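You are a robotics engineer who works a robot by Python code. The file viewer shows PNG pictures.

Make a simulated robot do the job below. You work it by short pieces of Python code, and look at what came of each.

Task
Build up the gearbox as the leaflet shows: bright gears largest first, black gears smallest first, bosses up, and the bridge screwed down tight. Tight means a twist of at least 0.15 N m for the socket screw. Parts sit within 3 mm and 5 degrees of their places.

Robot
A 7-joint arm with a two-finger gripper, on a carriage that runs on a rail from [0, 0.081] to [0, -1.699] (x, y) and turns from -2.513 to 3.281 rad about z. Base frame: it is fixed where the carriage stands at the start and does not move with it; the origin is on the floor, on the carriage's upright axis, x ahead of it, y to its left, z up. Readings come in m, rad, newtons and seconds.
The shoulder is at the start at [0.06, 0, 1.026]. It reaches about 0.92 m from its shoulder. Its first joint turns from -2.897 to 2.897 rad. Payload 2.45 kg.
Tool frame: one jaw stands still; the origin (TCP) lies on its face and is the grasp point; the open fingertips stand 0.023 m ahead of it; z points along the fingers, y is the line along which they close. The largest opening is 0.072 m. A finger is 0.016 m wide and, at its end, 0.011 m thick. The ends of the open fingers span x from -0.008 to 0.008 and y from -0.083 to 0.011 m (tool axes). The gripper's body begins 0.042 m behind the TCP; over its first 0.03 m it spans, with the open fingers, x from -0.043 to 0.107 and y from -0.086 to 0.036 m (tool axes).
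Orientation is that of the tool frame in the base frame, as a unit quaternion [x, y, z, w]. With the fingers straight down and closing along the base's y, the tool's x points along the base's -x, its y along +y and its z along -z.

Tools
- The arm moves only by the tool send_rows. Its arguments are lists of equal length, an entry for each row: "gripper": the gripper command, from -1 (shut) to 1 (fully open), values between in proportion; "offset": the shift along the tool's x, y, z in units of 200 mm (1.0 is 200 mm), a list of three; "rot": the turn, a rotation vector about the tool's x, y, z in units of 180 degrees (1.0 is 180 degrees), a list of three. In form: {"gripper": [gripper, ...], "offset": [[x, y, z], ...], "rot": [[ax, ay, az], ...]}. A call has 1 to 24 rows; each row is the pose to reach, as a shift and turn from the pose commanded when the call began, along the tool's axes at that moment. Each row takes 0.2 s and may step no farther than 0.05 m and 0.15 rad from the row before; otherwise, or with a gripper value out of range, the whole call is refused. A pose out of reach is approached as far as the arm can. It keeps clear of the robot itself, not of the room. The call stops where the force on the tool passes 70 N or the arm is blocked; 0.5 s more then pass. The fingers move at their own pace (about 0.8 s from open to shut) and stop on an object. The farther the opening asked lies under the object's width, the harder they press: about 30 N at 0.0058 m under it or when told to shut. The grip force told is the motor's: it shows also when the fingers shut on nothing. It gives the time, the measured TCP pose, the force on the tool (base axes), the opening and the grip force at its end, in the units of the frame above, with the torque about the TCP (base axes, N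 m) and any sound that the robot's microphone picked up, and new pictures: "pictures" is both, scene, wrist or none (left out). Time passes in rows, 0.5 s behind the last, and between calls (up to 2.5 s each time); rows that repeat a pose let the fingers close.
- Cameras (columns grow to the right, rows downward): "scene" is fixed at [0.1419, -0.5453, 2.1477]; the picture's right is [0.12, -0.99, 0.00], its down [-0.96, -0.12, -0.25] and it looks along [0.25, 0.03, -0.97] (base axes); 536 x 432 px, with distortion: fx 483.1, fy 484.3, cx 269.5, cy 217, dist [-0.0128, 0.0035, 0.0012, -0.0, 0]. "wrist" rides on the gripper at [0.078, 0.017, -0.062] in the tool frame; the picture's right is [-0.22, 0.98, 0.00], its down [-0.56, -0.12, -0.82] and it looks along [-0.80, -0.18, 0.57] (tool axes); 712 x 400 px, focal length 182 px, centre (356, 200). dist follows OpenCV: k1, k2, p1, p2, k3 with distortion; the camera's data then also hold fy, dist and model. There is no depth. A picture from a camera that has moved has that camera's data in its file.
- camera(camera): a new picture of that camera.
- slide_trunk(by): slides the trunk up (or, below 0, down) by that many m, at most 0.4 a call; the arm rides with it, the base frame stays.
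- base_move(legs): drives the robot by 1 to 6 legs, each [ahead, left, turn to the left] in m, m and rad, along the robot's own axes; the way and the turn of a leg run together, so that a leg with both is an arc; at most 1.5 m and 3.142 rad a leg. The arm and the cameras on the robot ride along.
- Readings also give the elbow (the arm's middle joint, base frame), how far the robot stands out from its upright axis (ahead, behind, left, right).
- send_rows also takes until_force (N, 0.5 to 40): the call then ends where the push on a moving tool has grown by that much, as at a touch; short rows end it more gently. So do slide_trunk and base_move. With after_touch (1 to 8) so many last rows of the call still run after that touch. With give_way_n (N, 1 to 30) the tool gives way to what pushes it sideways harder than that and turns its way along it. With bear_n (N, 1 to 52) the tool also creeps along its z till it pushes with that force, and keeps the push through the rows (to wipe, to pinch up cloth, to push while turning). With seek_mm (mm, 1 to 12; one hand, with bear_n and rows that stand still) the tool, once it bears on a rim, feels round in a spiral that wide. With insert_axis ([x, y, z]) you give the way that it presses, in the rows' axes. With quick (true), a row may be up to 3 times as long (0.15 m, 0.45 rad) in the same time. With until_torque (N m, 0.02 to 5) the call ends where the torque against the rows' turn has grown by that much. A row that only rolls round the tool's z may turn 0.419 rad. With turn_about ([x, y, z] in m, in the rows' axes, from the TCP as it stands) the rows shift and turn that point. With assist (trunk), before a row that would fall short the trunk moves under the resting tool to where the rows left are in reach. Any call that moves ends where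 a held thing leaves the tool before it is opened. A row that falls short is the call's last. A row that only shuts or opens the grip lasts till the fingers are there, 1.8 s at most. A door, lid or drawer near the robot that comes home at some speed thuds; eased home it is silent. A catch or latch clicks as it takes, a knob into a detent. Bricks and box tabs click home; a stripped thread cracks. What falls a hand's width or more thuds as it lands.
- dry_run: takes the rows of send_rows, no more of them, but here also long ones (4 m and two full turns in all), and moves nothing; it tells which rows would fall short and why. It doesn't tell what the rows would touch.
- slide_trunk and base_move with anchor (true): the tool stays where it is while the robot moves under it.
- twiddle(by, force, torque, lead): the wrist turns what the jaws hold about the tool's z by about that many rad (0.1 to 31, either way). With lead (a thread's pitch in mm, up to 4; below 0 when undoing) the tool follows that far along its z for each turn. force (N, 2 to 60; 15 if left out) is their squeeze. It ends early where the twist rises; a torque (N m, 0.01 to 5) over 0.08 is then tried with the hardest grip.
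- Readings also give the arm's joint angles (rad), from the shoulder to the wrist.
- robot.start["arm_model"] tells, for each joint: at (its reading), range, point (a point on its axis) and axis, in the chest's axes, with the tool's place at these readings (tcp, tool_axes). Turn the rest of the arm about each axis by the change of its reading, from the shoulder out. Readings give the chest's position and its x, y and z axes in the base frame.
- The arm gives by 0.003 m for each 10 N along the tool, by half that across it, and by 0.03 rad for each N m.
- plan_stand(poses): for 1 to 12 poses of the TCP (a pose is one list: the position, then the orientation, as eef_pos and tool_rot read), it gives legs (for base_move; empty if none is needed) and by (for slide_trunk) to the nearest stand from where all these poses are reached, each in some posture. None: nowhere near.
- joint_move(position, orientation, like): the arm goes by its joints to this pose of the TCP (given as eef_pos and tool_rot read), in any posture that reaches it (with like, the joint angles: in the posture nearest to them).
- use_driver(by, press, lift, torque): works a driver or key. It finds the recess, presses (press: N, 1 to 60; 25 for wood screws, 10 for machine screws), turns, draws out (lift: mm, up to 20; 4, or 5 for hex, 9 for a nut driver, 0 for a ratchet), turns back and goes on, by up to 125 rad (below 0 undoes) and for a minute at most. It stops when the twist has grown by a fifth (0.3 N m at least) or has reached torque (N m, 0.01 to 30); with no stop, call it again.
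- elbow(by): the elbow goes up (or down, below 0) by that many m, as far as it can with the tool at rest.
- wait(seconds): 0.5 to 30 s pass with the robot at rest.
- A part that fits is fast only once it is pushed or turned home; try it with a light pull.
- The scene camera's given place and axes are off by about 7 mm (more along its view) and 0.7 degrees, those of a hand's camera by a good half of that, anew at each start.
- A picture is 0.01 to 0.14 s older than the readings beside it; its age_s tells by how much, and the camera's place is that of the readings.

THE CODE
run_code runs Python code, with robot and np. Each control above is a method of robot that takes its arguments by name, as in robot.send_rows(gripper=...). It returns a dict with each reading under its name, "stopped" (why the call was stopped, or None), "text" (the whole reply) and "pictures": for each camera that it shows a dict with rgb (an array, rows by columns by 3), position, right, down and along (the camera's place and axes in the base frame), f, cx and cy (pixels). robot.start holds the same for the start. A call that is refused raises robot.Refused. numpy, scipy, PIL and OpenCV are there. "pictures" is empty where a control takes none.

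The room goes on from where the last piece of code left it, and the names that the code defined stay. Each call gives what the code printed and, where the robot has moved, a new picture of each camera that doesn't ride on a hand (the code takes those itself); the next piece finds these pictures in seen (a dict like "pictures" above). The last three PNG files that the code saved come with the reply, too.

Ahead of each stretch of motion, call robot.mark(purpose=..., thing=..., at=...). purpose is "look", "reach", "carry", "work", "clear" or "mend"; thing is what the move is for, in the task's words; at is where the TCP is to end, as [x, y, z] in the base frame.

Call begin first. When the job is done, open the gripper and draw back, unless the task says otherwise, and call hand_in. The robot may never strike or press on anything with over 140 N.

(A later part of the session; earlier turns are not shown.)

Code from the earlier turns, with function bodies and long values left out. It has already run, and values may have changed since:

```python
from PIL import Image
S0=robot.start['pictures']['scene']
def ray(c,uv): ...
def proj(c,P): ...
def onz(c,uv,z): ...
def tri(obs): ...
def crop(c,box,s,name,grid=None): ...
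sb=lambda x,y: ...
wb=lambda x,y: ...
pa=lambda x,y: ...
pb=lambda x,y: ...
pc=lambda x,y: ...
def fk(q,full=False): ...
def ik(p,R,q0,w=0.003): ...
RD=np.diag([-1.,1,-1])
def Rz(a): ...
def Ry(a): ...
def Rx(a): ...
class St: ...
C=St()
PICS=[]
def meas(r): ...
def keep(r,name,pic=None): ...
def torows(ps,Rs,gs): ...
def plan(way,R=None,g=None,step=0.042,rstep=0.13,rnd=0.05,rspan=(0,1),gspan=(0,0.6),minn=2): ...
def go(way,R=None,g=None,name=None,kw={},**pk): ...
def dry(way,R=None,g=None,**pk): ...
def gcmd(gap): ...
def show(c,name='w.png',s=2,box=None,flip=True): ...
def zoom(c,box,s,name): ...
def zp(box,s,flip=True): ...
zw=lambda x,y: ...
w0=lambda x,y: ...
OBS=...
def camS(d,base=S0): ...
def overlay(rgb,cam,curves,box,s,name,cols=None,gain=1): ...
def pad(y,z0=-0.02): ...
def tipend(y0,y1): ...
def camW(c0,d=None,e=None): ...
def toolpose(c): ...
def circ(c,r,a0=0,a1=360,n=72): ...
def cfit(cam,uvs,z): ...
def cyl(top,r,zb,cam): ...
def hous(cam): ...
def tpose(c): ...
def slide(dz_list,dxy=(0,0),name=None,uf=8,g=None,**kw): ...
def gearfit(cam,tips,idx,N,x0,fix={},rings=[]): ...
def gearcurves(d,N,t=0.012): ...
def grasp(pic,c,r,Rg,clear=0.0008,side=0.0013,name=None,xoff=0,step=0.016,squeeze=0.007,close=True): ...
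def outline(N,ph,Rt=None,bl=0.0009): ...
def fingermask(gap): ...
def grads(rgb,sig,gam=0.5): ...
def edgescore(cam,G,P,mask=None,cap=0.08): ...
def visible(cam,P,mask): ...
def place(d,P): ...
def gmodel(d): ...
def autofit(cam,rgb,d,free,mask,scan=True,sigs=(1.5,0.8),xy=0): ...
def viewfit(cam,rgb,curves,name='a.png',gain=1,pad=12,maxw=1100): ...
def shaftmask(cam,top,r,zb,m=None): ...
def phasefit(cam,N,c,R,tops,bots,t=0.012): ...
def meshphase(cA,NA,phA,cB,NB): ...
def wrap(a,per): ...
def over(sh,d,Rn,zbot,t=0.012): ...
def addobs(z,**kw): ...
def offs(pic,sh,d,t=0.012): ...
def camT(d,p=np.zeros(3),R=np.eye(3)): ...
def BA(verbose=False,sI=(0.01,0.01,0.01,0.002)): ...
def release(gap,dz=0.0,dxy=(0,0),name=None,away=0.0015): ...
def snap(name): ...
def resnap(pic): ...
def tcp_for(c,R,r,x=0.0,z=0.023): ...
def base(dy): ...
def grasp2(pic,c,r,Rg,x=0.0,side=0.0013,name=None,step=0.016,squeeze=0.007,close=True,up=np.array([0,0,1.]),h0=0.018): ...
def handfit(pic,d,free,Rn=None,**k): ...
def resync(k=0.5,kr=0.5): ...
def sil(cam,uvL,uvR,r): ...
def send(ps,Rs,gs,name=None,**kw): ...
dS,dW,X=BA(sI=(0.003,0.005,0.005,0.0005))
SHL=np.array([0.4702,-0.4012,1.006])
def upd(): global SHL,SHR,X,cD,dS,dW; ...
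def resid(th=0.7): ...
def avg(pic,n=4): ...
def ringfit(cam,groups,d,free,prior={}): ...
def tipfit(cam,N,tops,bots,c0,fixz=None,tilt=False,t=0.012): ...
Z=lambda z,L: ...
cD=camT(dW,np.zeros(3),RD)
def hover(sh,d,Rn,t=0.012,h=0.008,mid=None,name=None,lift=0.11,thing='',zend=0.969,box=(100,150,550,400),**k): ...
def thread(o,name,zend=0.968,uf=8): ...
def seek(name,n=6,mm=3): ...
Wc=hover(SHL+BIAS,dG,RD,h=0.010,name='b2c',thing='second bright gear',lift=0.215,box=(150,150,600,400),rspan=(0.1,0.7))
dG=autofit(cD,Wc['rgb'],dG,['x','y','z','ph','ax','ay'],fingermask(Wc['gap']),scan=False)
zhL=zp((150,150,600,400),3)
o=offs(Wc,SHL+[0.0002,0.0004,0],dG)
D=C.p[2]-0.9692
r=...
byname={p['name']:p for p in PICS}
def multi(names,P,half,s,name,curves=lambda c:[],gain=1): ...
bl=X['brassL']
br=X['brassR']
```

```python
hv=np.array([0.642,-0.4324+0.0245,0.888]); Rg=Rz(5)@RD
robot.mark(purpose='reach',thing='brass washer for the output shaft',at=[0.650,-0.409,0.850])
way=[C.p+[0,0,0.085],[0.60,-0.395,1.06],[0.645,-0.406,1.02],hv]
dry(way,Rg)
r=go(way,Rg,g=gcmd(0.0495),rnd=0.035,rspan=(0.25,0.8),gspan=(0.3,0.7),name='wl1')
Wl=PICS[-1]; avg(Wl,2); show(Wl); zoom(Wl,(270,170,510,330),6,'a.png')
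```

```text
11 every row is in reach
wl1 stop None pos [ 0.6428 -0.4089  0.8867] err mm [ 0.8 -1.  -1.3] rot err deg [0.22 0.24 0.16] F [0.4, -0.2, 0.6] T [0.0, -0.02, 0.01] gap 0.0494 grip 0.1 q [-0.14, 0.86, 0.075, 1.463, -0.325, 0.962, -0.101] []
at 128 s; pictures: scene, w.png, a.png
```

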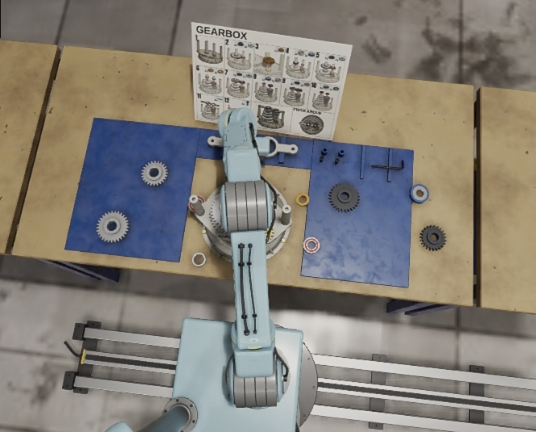

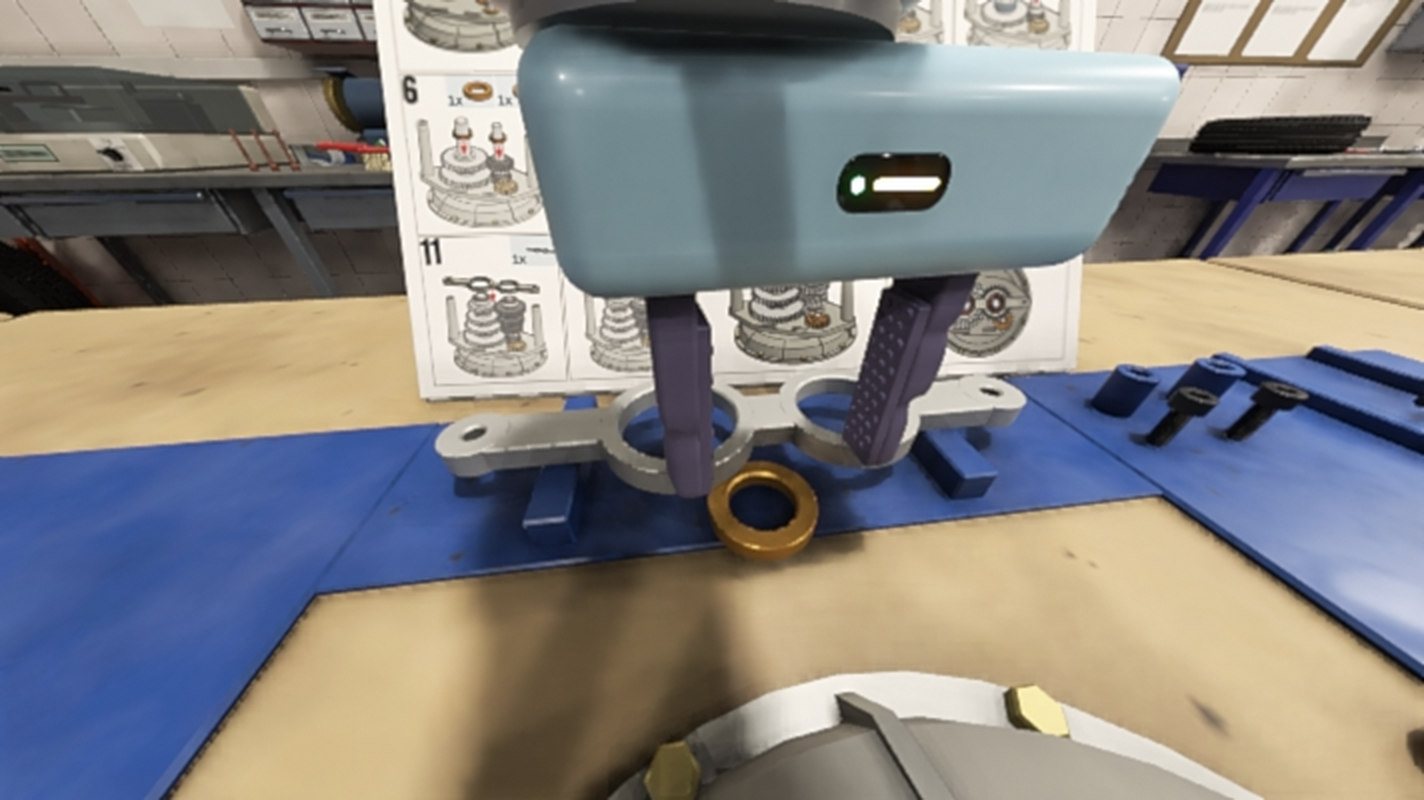

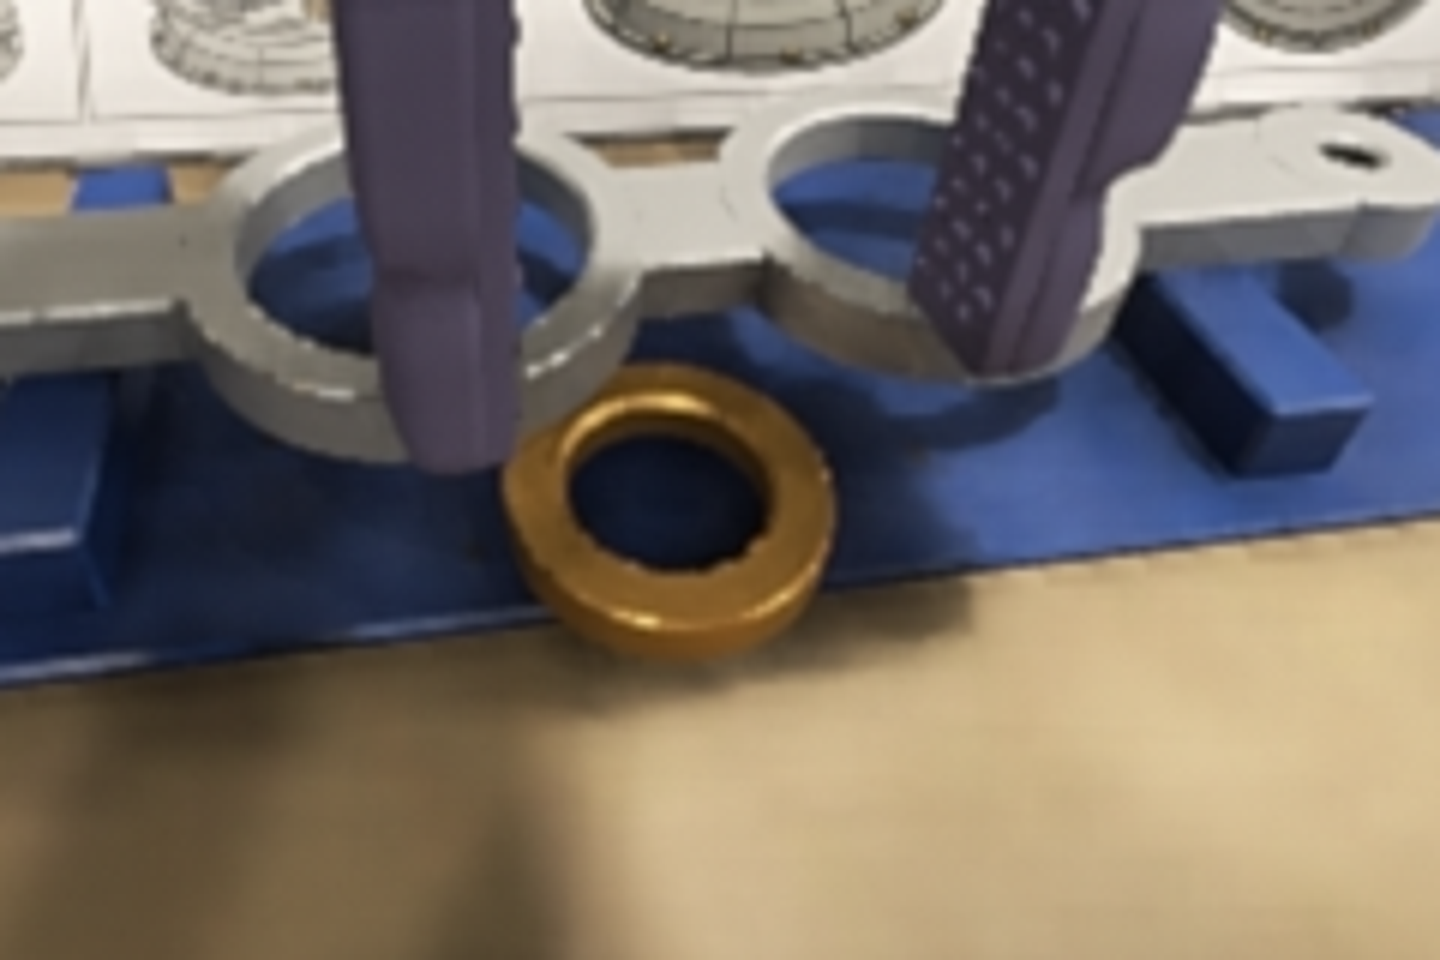

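```python
zl=zp((270,170,510,330),6)
OBS['scr1']=[('S',pb(199,206))]; OBS['scr2']=[('S',pb(335,222))]
OBS['brassL']=[o for o in OBS['brassL'] if o[0]=='S']
addobs(zw,brL=(474,434),matL_in=(316,593),scr1=(1196,396),scr2=(1287,389)); addobs(zl,brR=(1352,153),brassL=(668,486))
upd(); resid(1.0); cw=camW(Wl); print({k:X[k] for k in['brL','brR','brassL','scr1','scr2','matL_in']},Wl['e'])
wo=Z(zl,[(503,490),(540,570),(610,618),(690,630),(770,605),(822,555),(836,495),(810,425),(740,378),(660,364)])
wb2=Z(zl,[(560,618),(620,652),(690,661),(760,640),(805,595)])
for z in (0.830,0.832): print('washer',cfit(cw,wo,z),cfit(cw,wb2,z-0.006))
zb=X['brL'][2]
eL=Z(zl,[(188,295),(230,355),(310,395),(370,396),(530,372),(600,330),(637,275),(600,160),(550,135),(225,180),(300,128)])
eLi=Z(zl,[(237,262),(265,310),(330,345),(370,354),(540,310),(585,265),(595,215),(560,170),(260,195),(330,157)])
eR=Z(zl,[(768,250),(830,292),(900,315),(1110,280),(1138,232),(722,165),(770,105),(860,88),(940,92)])
eRi=Z(zl,[(768,185),(800,235),(860,268),(905,280),(790,135),(860,115),(940,120)])
for z in (zb-0.001,zb+0.001): print(cfit(cw,eL,z),cfit(cw,eLi,z),'\n',cfit(cw,eR,z),cfit(cw,eRi,z))
print(cfit(cw,Z(zl,[(215,410),(280,448),(360,463),(540,425),(600,385),(628,345)]),zb-0.012))
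```

```text
scene [-0.0006 -0.0054  0.0119  0.0034  0.003  -0.0117] -0.0001725054458443436 wrist [ 0.0007 -0.0012 -0.0003 -0.0045  0.0013 -0.0096 -0.0005  0.0006 -0.0029 -0.0001  0.0008] [0.0006 0.0005 0.0007 0.0013 0.0021 0.0011 0.0019 0.0029 0.004  0.0004] rms 0.7175397535662291 cost 109.22427939677914
{'shR': array([ 0.4705, -0.4797,  1.0059]), 'shL': array([ 0.4693, -0.4011,  1.0066]), 'postL': array([ 0.4702, -0.3152,  0.9904]), 'postR': array([ 0.4702, -0.5518,  0.9902])} [ 0.4699 -0.4014  1.0063] [ 0.4699 -0.4794  1.0063]
matL_in [ 0.6439 -0.2702  0.8229] [(33, [1.1, 0.4])]
{'brL': array([ 0.6885, -0.3163,  0.8526]), 'brR': array([ 0.6919, -0.5521,  0.8504]), 'brassL': array([ 0.6579, -0.4323,  0.8287]), 'scr1': array([ 0.6726, -0.6383,  0.8529]), 'scr2': array([ 0.6701, -0.6821,  0.8546]), 'matL_in': array([ 0.6439, -0.2702,  0.8229])} [ 0.0001 -0.0001  0.0005  0.0003 -0.      0.0001]
washer (array([ 0.6582, -0.4322,  0.83  ]), np.float64(0.022644042216349046), np.float64(0.0005069763338410613)) (array([ 0.6561, -0.4313,  0.824 ]), np.float64(0.02100791460160898), np.float64(4.222854807890699e-05))
washer (array([ 0.6566, -0.4317,  0.832 ]), np.float64(0.022267327084267326), np.float64(0.0004985420775035073)) (array([ 0.6546, -0.4308,  0.826 ]), np.float64(0.020675032593120292), np.float64(4.1559413413687886e-05))
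(array([ 0.6903, -0.4002,  0.8516]), np.float64(0.03352450064017384), np.float64(0.0006055976907785239)) (array([ 0.6902, -0.4009,  0.8516]), np.float64(0.02576780625489831), np.float64(0.000587064231778864)) 
 (array([ 0.6906, -0.4779,  0.8516]), np.float64(0.030318613899584033), np.float64(0.000500095043121722)) (array([ 0.6898, -0.477 ,  0.8516]), np.float64(0.022367832970494012), np.float64(0.00020064418578925037))
(array([ 0.6878, -0.4002,  0.8536]), np.float64(0.03284460503722839), np.float64(0.0005933158312653721)) (array([ 0.6876, -0.4008,  0.8536]), np.float64(0.025245220747708463), np.float64(0.0005751582411687621)) 
 (array([ 0.688 , -0.4763,  0.8536]), np.float64(0.029703735470845625), np.float64(0.0004899528362468126)) (array([ 0.6872, -0.4755,  0.8536]), np.float64(0.02191420082105682), np.float64(0.00019657500960265758))
(array([ 0.6921, -0.3988,  0.8406]), np.float64(0.03574549604709469), np.float64(0.00015936472148749052))
at 128 s; pictures: none, as the robot has not moved
```

```python
Rg=Rz(4)@RD; u=Rg[:,1]; v=-Rg[:,0]
p0,_=tpose(Wl); bias=Wl['cp']-p0; print(bias)
c=np.array([0.6564,-0.4314,0.8272+0.023])+bias
t0=c+u*0.0242-v*0.008
ps=[t0-v*0.002+[0,0,h] for h in(0.03,0.018,0.008,0.002)]+[t0-v*0.001,t0,t0-u*0.0007,t0-u*0.0007]
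r=send(ps,[Rg]*8,[C.g]*6+[gcmd(0.046),gcmd(0.042)],name='wl2')
Wq=PICS[-1]; zoom(Wq,(300,170,480,300),8,'a.png')
```

```text
[-0.001   0.0006  0.0003]
wl2 stop None pos [ 0.6457 -0.4073  0.8509] err mm [-0.1  0.6  0.4] rot err deg [0.22 0.35 0.13] F [-0.5, 0.4, -0.1] T [0.01, -0.04, -0.01] gap 0.0426 grip 0.8 q [-0.145, 0.92, 0.07, 1.463, -0.305, 0.892, -0.063] []
at 130 s; pictures: scene, a.png
```

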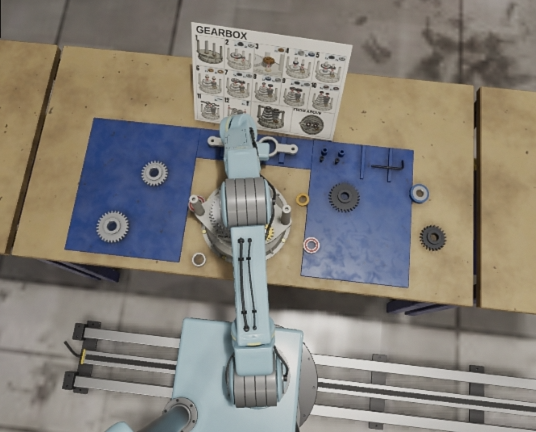

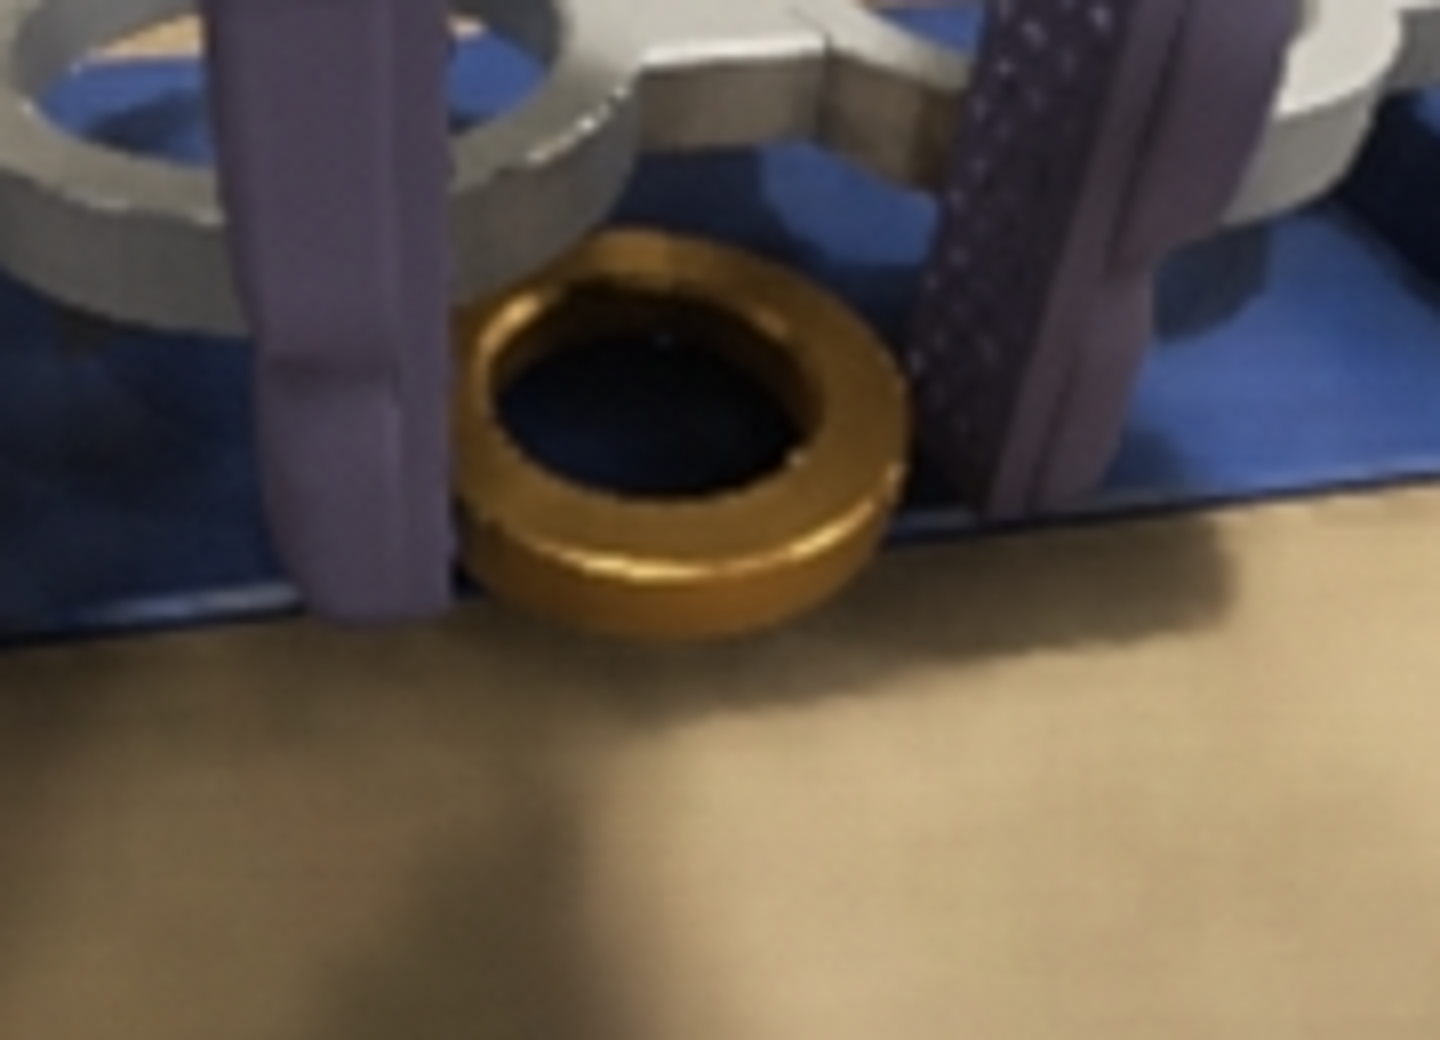

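```python
zq=zp((300,170,480,300),8)
wo=Z(zq,[(465,500),(540,548),(650,576),(760,566),(850,525),(903,465),(905,385),(850,305),(760,252),(660,230),(600,234)])
wb2=Z(zq,[(500,590),(580,625),(670,638),(770,620),(850,572)])
wi=Z(zq,[(495,400),(530,455),(600,490),(680,497),(760,478),(815,425)])
for z in (-0.016,-0.018,-0.02): print(cfit(cD,wo,z),cfit(cD,wb2,z-.006),cfit(cD,wi,z))
print(cfit(cD,Z(zq,[(0,165),(80,203),(160,215),(220,215),(455,190),(540,160),(600,120),(635,80)]),-0.018+0.0211))
```

```text
(array([ 0.0067, -0.0196, -0.016 ]), np.float64(0.02103501224640903), np.float64(0.0002807595150916247)) (array([ 0.0045, -0.0188, -0.022 ]), np.float64(0.019469384173564846), np.float64(6.286819418983402e-05)) (array([ 0.0061, -0.0196, -0.016 ]), np.float64(0.013212772779224554), np.float64(0.00016611509296383213))
(array([ 0.0089, -0.0205, -0.018 ]), np.float64(0.021572229360480637), np.float64(0.0002879298848864564)) (array([ 0.0065, -0.0196, -0.024 ]), np.float64(0.01993123085299036), np.float64(6.435953395020881e-05)) (array([ 0.0082, -0.0205, -0.018 ]), np.float64(0.013550216255757409), np.float64(0.00017035753740837873))
(array([ 0.0111, -0.0214, -0.02  ]), np.float64(0.02210944647455222), np.float64(0.0002951002546812976)) (array([ 0.0085, -0.0204, -0.026 ]), np.float64(0.020393077532415798), np.float64(6.58508737105841e-05)) (array([ 0.0104, -0.0214, -0.02  ]), np.float64(0.013887659732290449), np.float64(0.00017459998185292665))
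(array([0.0398, 0.0046, 0.0031]), np.float64(0.03195101058998413), np.float64(0.00026894010581009285))
at 130 s; pictures: none, as the robot has not moved
```

```python
robot.mark(purpose='work',thing='brass washer for the output shaft',at=[0.639,-0.408,0.8505])
p=C.p.copy(); gl=gcmd(0.0388); go_=gcmd(0.047)
ps=[p,p-v*0.003,p-v*0.0075,p-v*0.0075,p-v*0.0075+u*0.0012,p-v*0.0075+u*0.0015,p-v*0.003+u*0.0015,p+u*0.001,p,p]
gs=[gl,gl,gl,gl,go_,go_,go_,go_,gcmd(0.043),-1]
try:
    r=send(ps,[Rg]*len(ps),gs,name='wl3')
finally:
    Wq=PICS[-1]; avg(Wq,2); zoom(Wq,(300,170,480,300),8,'a.png')
```

```text
wl3 stop None pos [ 0.6467 -0.4089  0.851 ] err mm [ 0.9 -1.   0.5] rot err deg [0.23 0.01 0.01] F [-0.7, 0.3, 0.5] T [-0.02, 0.02, -0.01] gap 0.0423 grip 26.9 q [-0.145, 0.92, 0.068, 1.463, -0.305, 0.888, -0.063] []
at 133 s; pictures: scene, a.png
```

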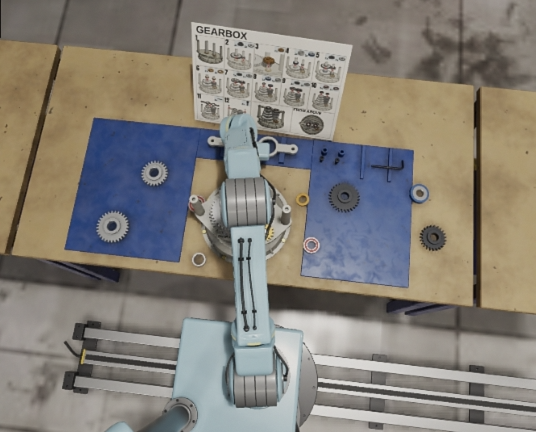

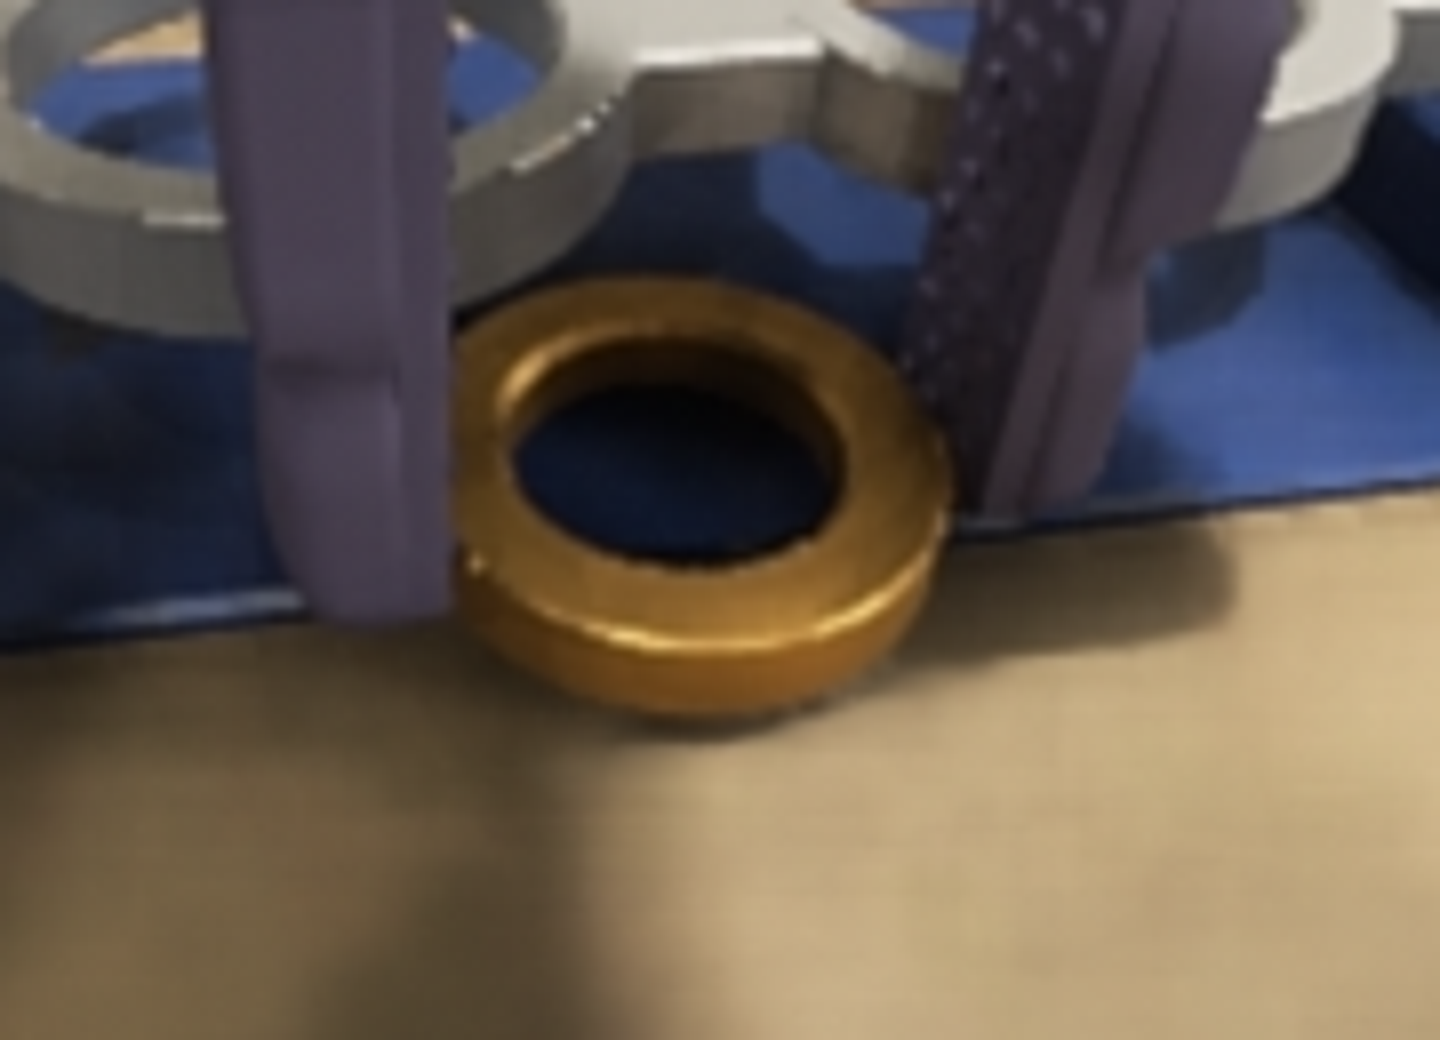

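```python
wo=Z(zq,[(475,565),(560,622),(690,652),(800,640),(890,595),(945,520),(948,455),(900,375),(800,305),(680,276),(560,284),(470,322)])
wb2=Z(zq,[(500,645),(590,695),(700,715),(800,698),(880,650),(925,592)])
wi=Z(zq,[(512,470),(550,527),(620,562),(700,572),(780,555),(838,500)])
wib=Z(zq,[(530,440),(580,400),(660,383),(740,398),(810,445)])
dW1=ringfit(cD,[('r',0,wo),('r','h',wb2),('ri',0,wi),('ri2','h',wib)],dict(x=0,y=-.0215,z=-.018,ax=0,ay=0,h=-.006,ri=.0135,ri2=.0135,r=.0215),['x','y','z','ax','ay','h','ri','ri2','r'],dict(y=(-0.0218,0.0002)))
_=ringfit(cD,[('r',0,wo),('r','h',wb2),('ri',0,wi),('ri2','h',wib)],dW1|dict(ax=0,ay=0),['x','y','z','h','ri','ri2','r'],dict(y=(-0.0218,0.0002)))
overlay(Wq['rgb'],cD,[place(dW1,circ([0,0,0],dW1['r'])),place(dW1,circ([0,0,dW1['h']],dW1['r']))],(300,170,480,300),8,'a.png')
```

```text
{'x': 0.0048, 'y': -0.0218, 'z': -0.0213, 'ax': -0.0338, 'ay': -0.0252, 'h': -0.0071, 'ri': 0.0144, 'ri2': 0.0141, 'r': 0.0218} sd [0.0005 0.0002 0.0005 0.0101 0.0095 0.0003 0.0002 0.0003 0.0002] rms px 0.33
{'x': 0.0056, 'y': -0.0218, 'z': -0.0218, 'ax': 0.0, 'ay': 0.0, 'h': -0.0069, 'ri': 0.0149, 'ri2': 0.0145, 'r': 0.0225} sd [0.0005 0.0002 0.0005 0.0003 0.0002 0.0004 0.0002] rms px 0.45
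at 133 s; pictures: a.png
```

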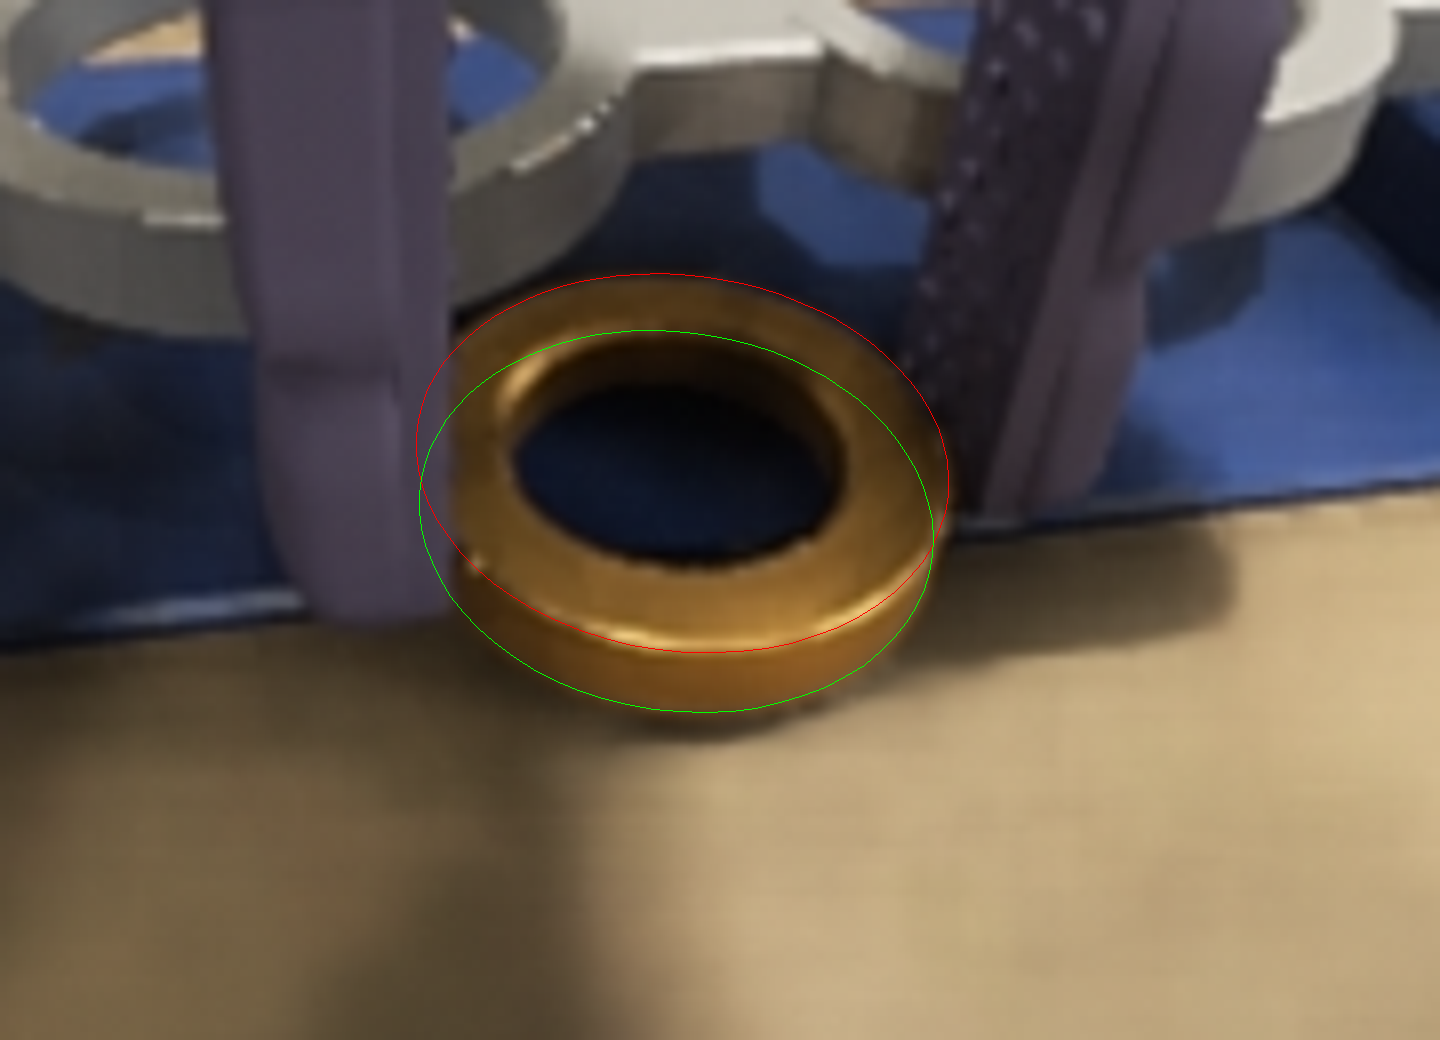

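```python
dG=dict(x=0.0033,y=-0.0215,z=-0.0198)
tg=over(SHL+[0,0.0005,0],dG,RD,SHL[2]+0.007,t=0.0065)
robot.mark(purpose='carry',thing='brass washer for the output shaft',at=[float(tg[0]),float(tg[1]),0.968])
p=C.p.copy(); first=[p+[-0.003,-0.003,0.0008],p+[-0.0065,-0.0075,0.002],p+[-0.007,-0.008,0.01]]
C0=C.p.copy(); C.p=first[-1]
ps,Rs,gs=plan([C.p+[0,0,0.20],tg+[0,0,0.022],tg],RD,rnd=0.05,rspan=(0.2,0.8)); C.p=C0
r=send(first+ps,[Rg]*3+Rs,[-1]*(3+len(ps)),name='wl4')
def hovpic(box):
    W=PICS[-1]; avg(W,2); cw=camW(W)
    overlay(W['rgb'],cw,[X[k][None] for k in X]+[circ(X['postL'],.011),circ(X['postR'],.011),circ(X['shL'],.0105),circ(X['shR'],.008)],box,3,'a.png',cols=['red']*len(X)+['lime']*4); return W
Wc=hovpic((150,150,600,400))
overlay(Wc['rgb'],cD,[place(dW1,circ([0,0,0],dW1['r'])),place(dW1,circ([0,0,dW1['h']],dW1['r']))],(300,170,480,300),8,'b.png')
```

```text
wl4 stop None pos [ 0.4663 -0.3795  1.0399] err mm [-0.3 -0.1  0.3] rot err deg [ 0.34  0.34 -0.23] F [0.1, 0.2, -0.9] T [-0.04, 0.02, -0.01] gap 0.0423 grip 26.9 q [-0.267, 0.307, 0.077, 1.965, -0.295, 1.019, 0.093] []
at 136 s; pictures: scene, a.png, b.png
```

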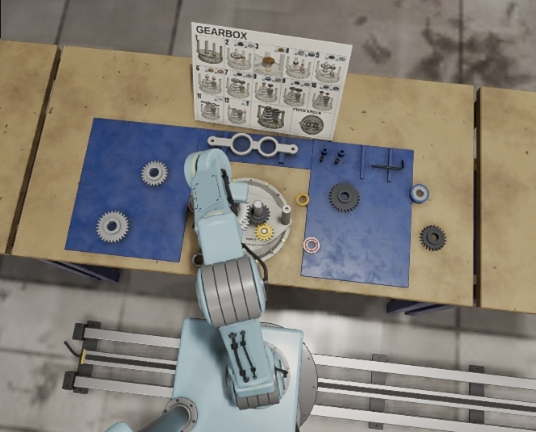

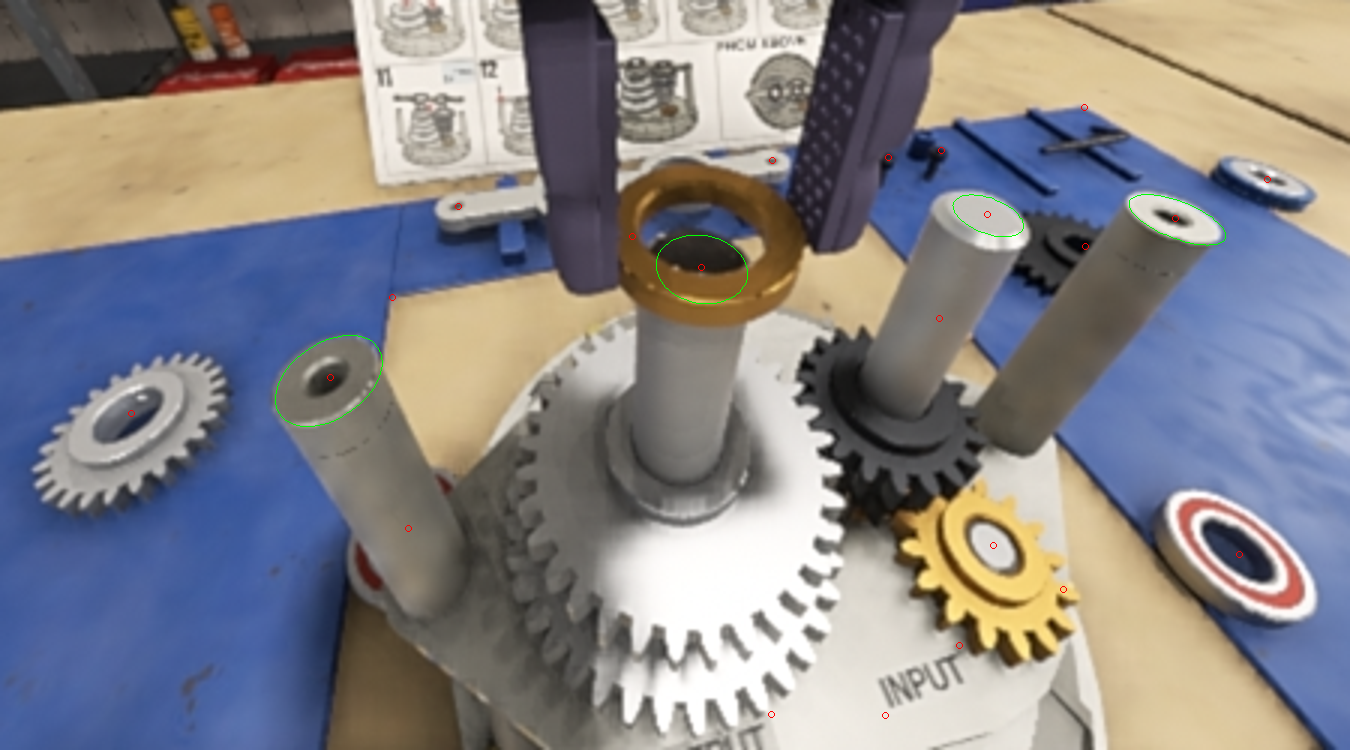

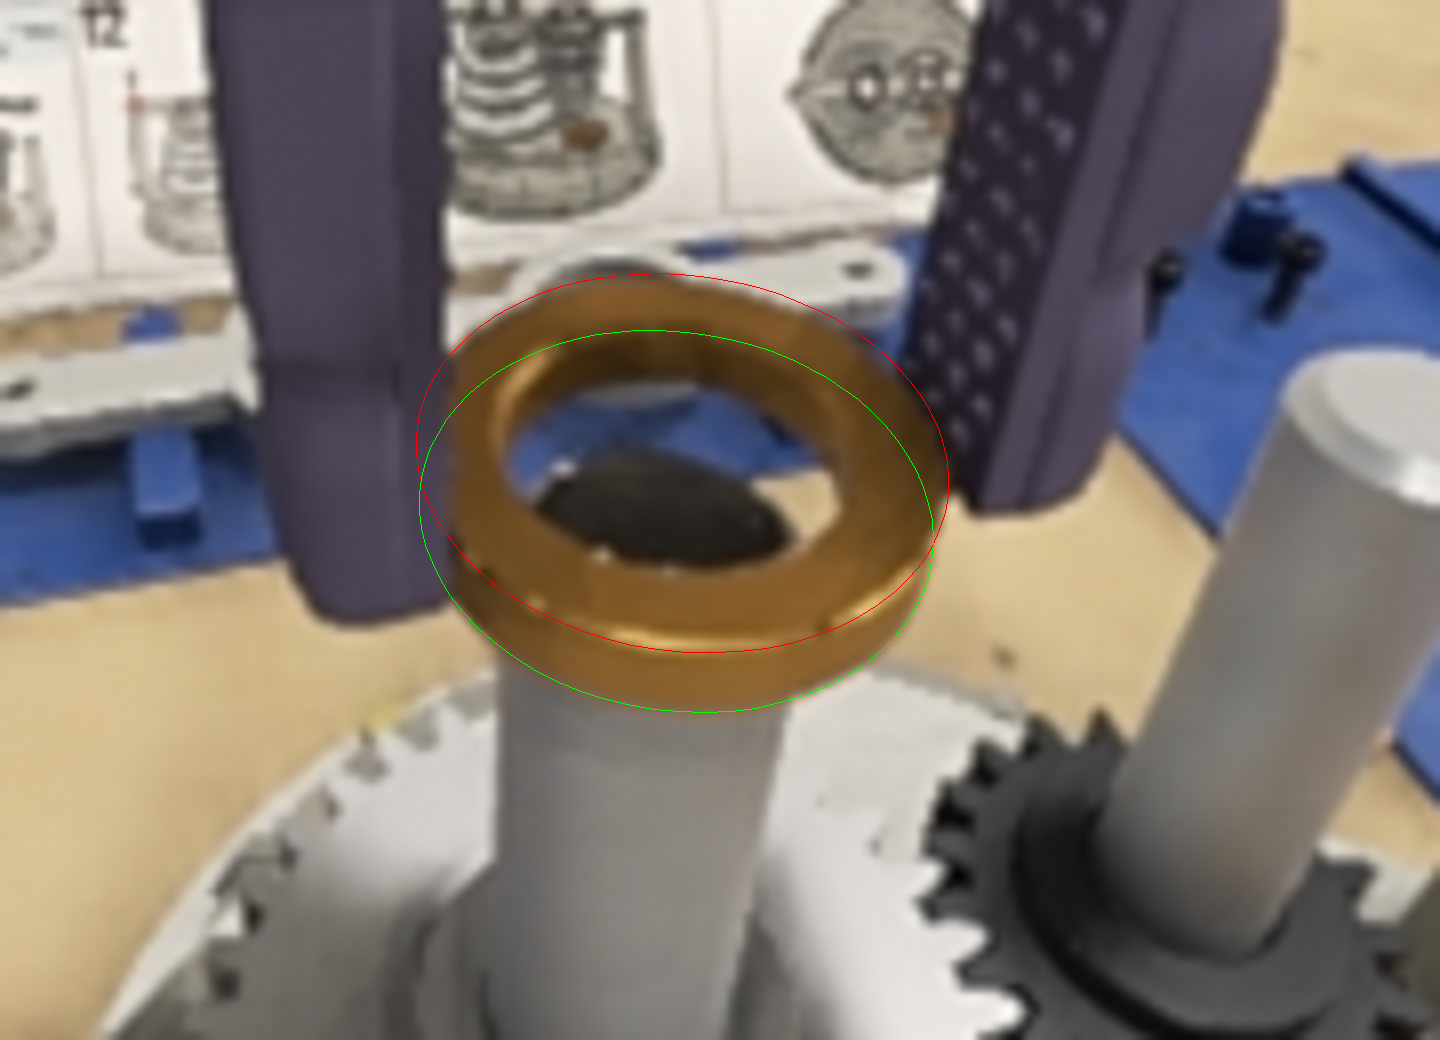

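```python
addobs(zhL,postL=(327,376),postR=(1172,217),shR=(984,213),pin=(993,545),redR=(1238,553),B4=(130,413),matL_in=(391,297),blueR=(1265,178))
upd(); resid(1.0)
o=offs(Wc,SHL+[0,0.0003,0],dG,0.0065)
assert np.abs(o[:2]).max()<0.003
def thread(o,name,zend=0.968,uf=8,fine=0.0016,drift=0.0):
    D=C.p[2]-zend; h=max(-o[2],0.002)
    dz=[h*0.35,h*0.7,h]+[h+fine*k for k in (1,2,3,4)]+[h+fine*4+0.003,h+fine*4+0.008,h+fine*4+0.016]
    dz=[x for x in dz if x<D-0.002]
    while dz[-1]+0.016<D: dz.append(dz[-1]+0.012)
    dz.append(D)
    return slide(dz,dxy=o[:2],name=name,uf=uf)
r=thread(o,'wl5',uf=5,fine=0.0012)
zoom(PICS[-1],(280,130,500,330),5,'a.png')
```

```text
scene [-0.0004 -0.0054  0.0121  0.0033  0.0031 -0.0117] -0.00016917903575032014 wrist [ 0.0006 -0.0012 -0.0003 -0.0045  0.0012 -0.0095 -0.0006  0.0007 -0.0027 -0.0001  0.0008] [0.0006 0.0005 0.0007 0.0013 0.0021 0.0011 0.0019 0.0029 0.0039 0.0004] rms 0.7147490124812687 cost 112.52504304791898
{'shR': array([ 0.4706, -0.4797,  1.0059]), 'shL': array([ 0.4694, -0.401 ,  1.0066]), 'postL': array([ 0.4703, -0.3151,  0.9904]), 'postR': array([ 0.4703, -0.5519,  0.9901])} [ 0.47   -0.4014  1.0062] [ 0.47   -0.4794  1.0062]
matL_in [ 0.6439 -0.2702  0.8229] [(33, [1.2, 0.4])]
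pin [ 0.4306 -0.4988  0.8908] [(31, [-0.2, -1.1])]
part underside [ 0.4693 -0.4015  1.0133] shaft [ 0.47   -0.4011  1.0062] shift mm [ 0.6  0.4 -7.1] e [-0.0003 -0.0006 -0.0002  0.0002 -0.0003 -0.0006]
wl5 stop None pos [ 0.466  -0.3797  0.9683] err mm [-1.2 -0.8  0.3] rot err deg [ 0.34  0.34 -0.46] F [-3.4, -0.8, 0.1] T [0.0, 0.06, -0.04] gap 0.0423 grip 27.0 q [-0.276, 0.422, 0.07, 2.051, -0.239, 0.785, 0.175] []
at 140 s; pictures: scene, a.png
```

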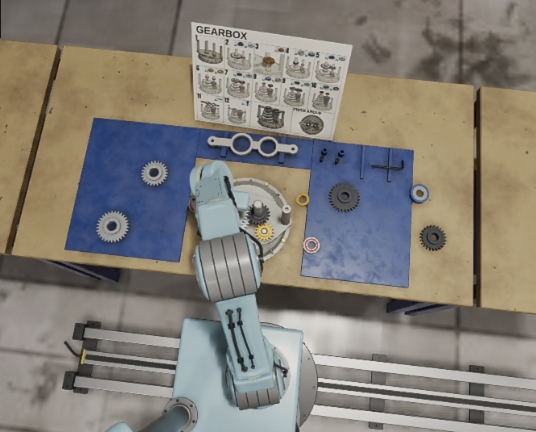

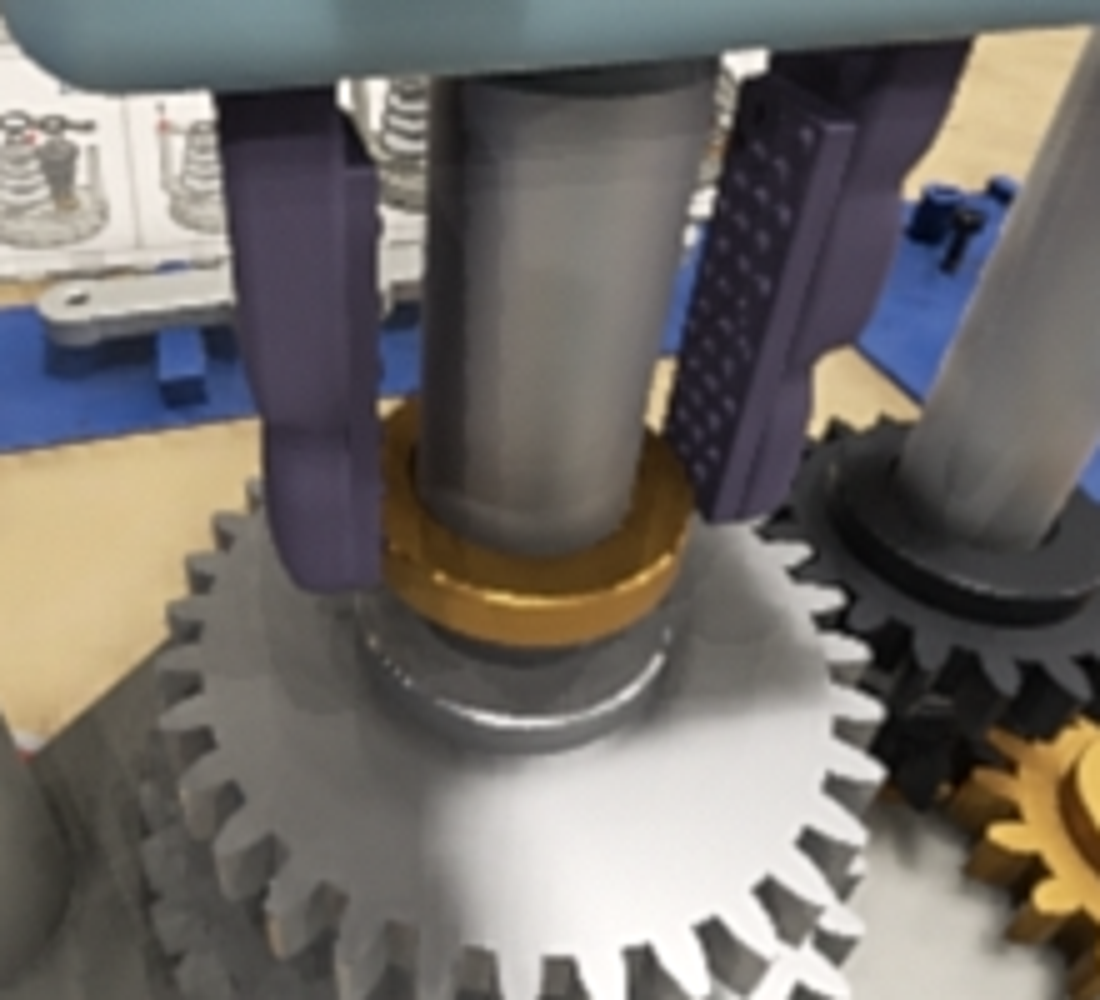

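```python
robot.mark(purpose='clear',thing='brass washer for the output shaft',at=[0.467,-0.375,1.045])
r=release(0.052,name='wl6',away=0.0035,dxy=(-0.0005,0),dz=0.0005)
Wr=PICS[-1]; zoom(Wr,(300,190,500,330),6,'b.png')
Rg=Rx(-5)@Rz(90)@RD
hv=tcp_for([0.549,-0.595,0.824],Rg,0.0195+0.003)-Rg[:,2]*0.045
print(hv)
robot.mark(purpose='reach',thing='brass washer for the input shaft',at=[float(hv[0]),-0.593,0.847])
way=[C.p+[0,0,0.09],[0.535,-0.57,1.06],hv-Rg[:,2]*0.08,hv]
dry(way,Rg,rnd=0.035,rspan=(0.16,0.72))
r=go(way,Rg,g=gcmd(0.05),rnd=0.035,rspan=(0.16,0.72),name='wr1')
Wl=PICS[-1]; avg(Wl,2); show(Wl); zoom(Wl,(310,200,460,330),8,'a.png')
```

```text
wl6 stop None pos [ 0.4674 -0.3774  0.9678] err mm [ 0.7 -2.   0.3] rot err deg [ 0.34  0.34 -0.11] F [0.7, 0.7, 0.0] T [-0.04, 0.01, -0.01] gap 0.0518 grip 0.1 q [-0.279, 0.426, 0.072, 2.047, -0.241, 0.785, 0.173] []
[]
[ 0.5265 -0.5891  0.8917]
23 every row is in reach
wr1 stop None pos [ 0.525  -0.59    0.8903] err mm [-1.5 -0.9 -1.4] rot err deg [ 0.22  0.24 -0.09] F [0.2, 0.1, -0.1] T [0.0, -0.01, 0.05] gap 0.0504 grip 0.1 q [0.244, 0.637, 0.173, 1.974, -0.524, 0.651, -1.531] []
at 146 s; pictures: scene, b.png, w.png, a.png
```

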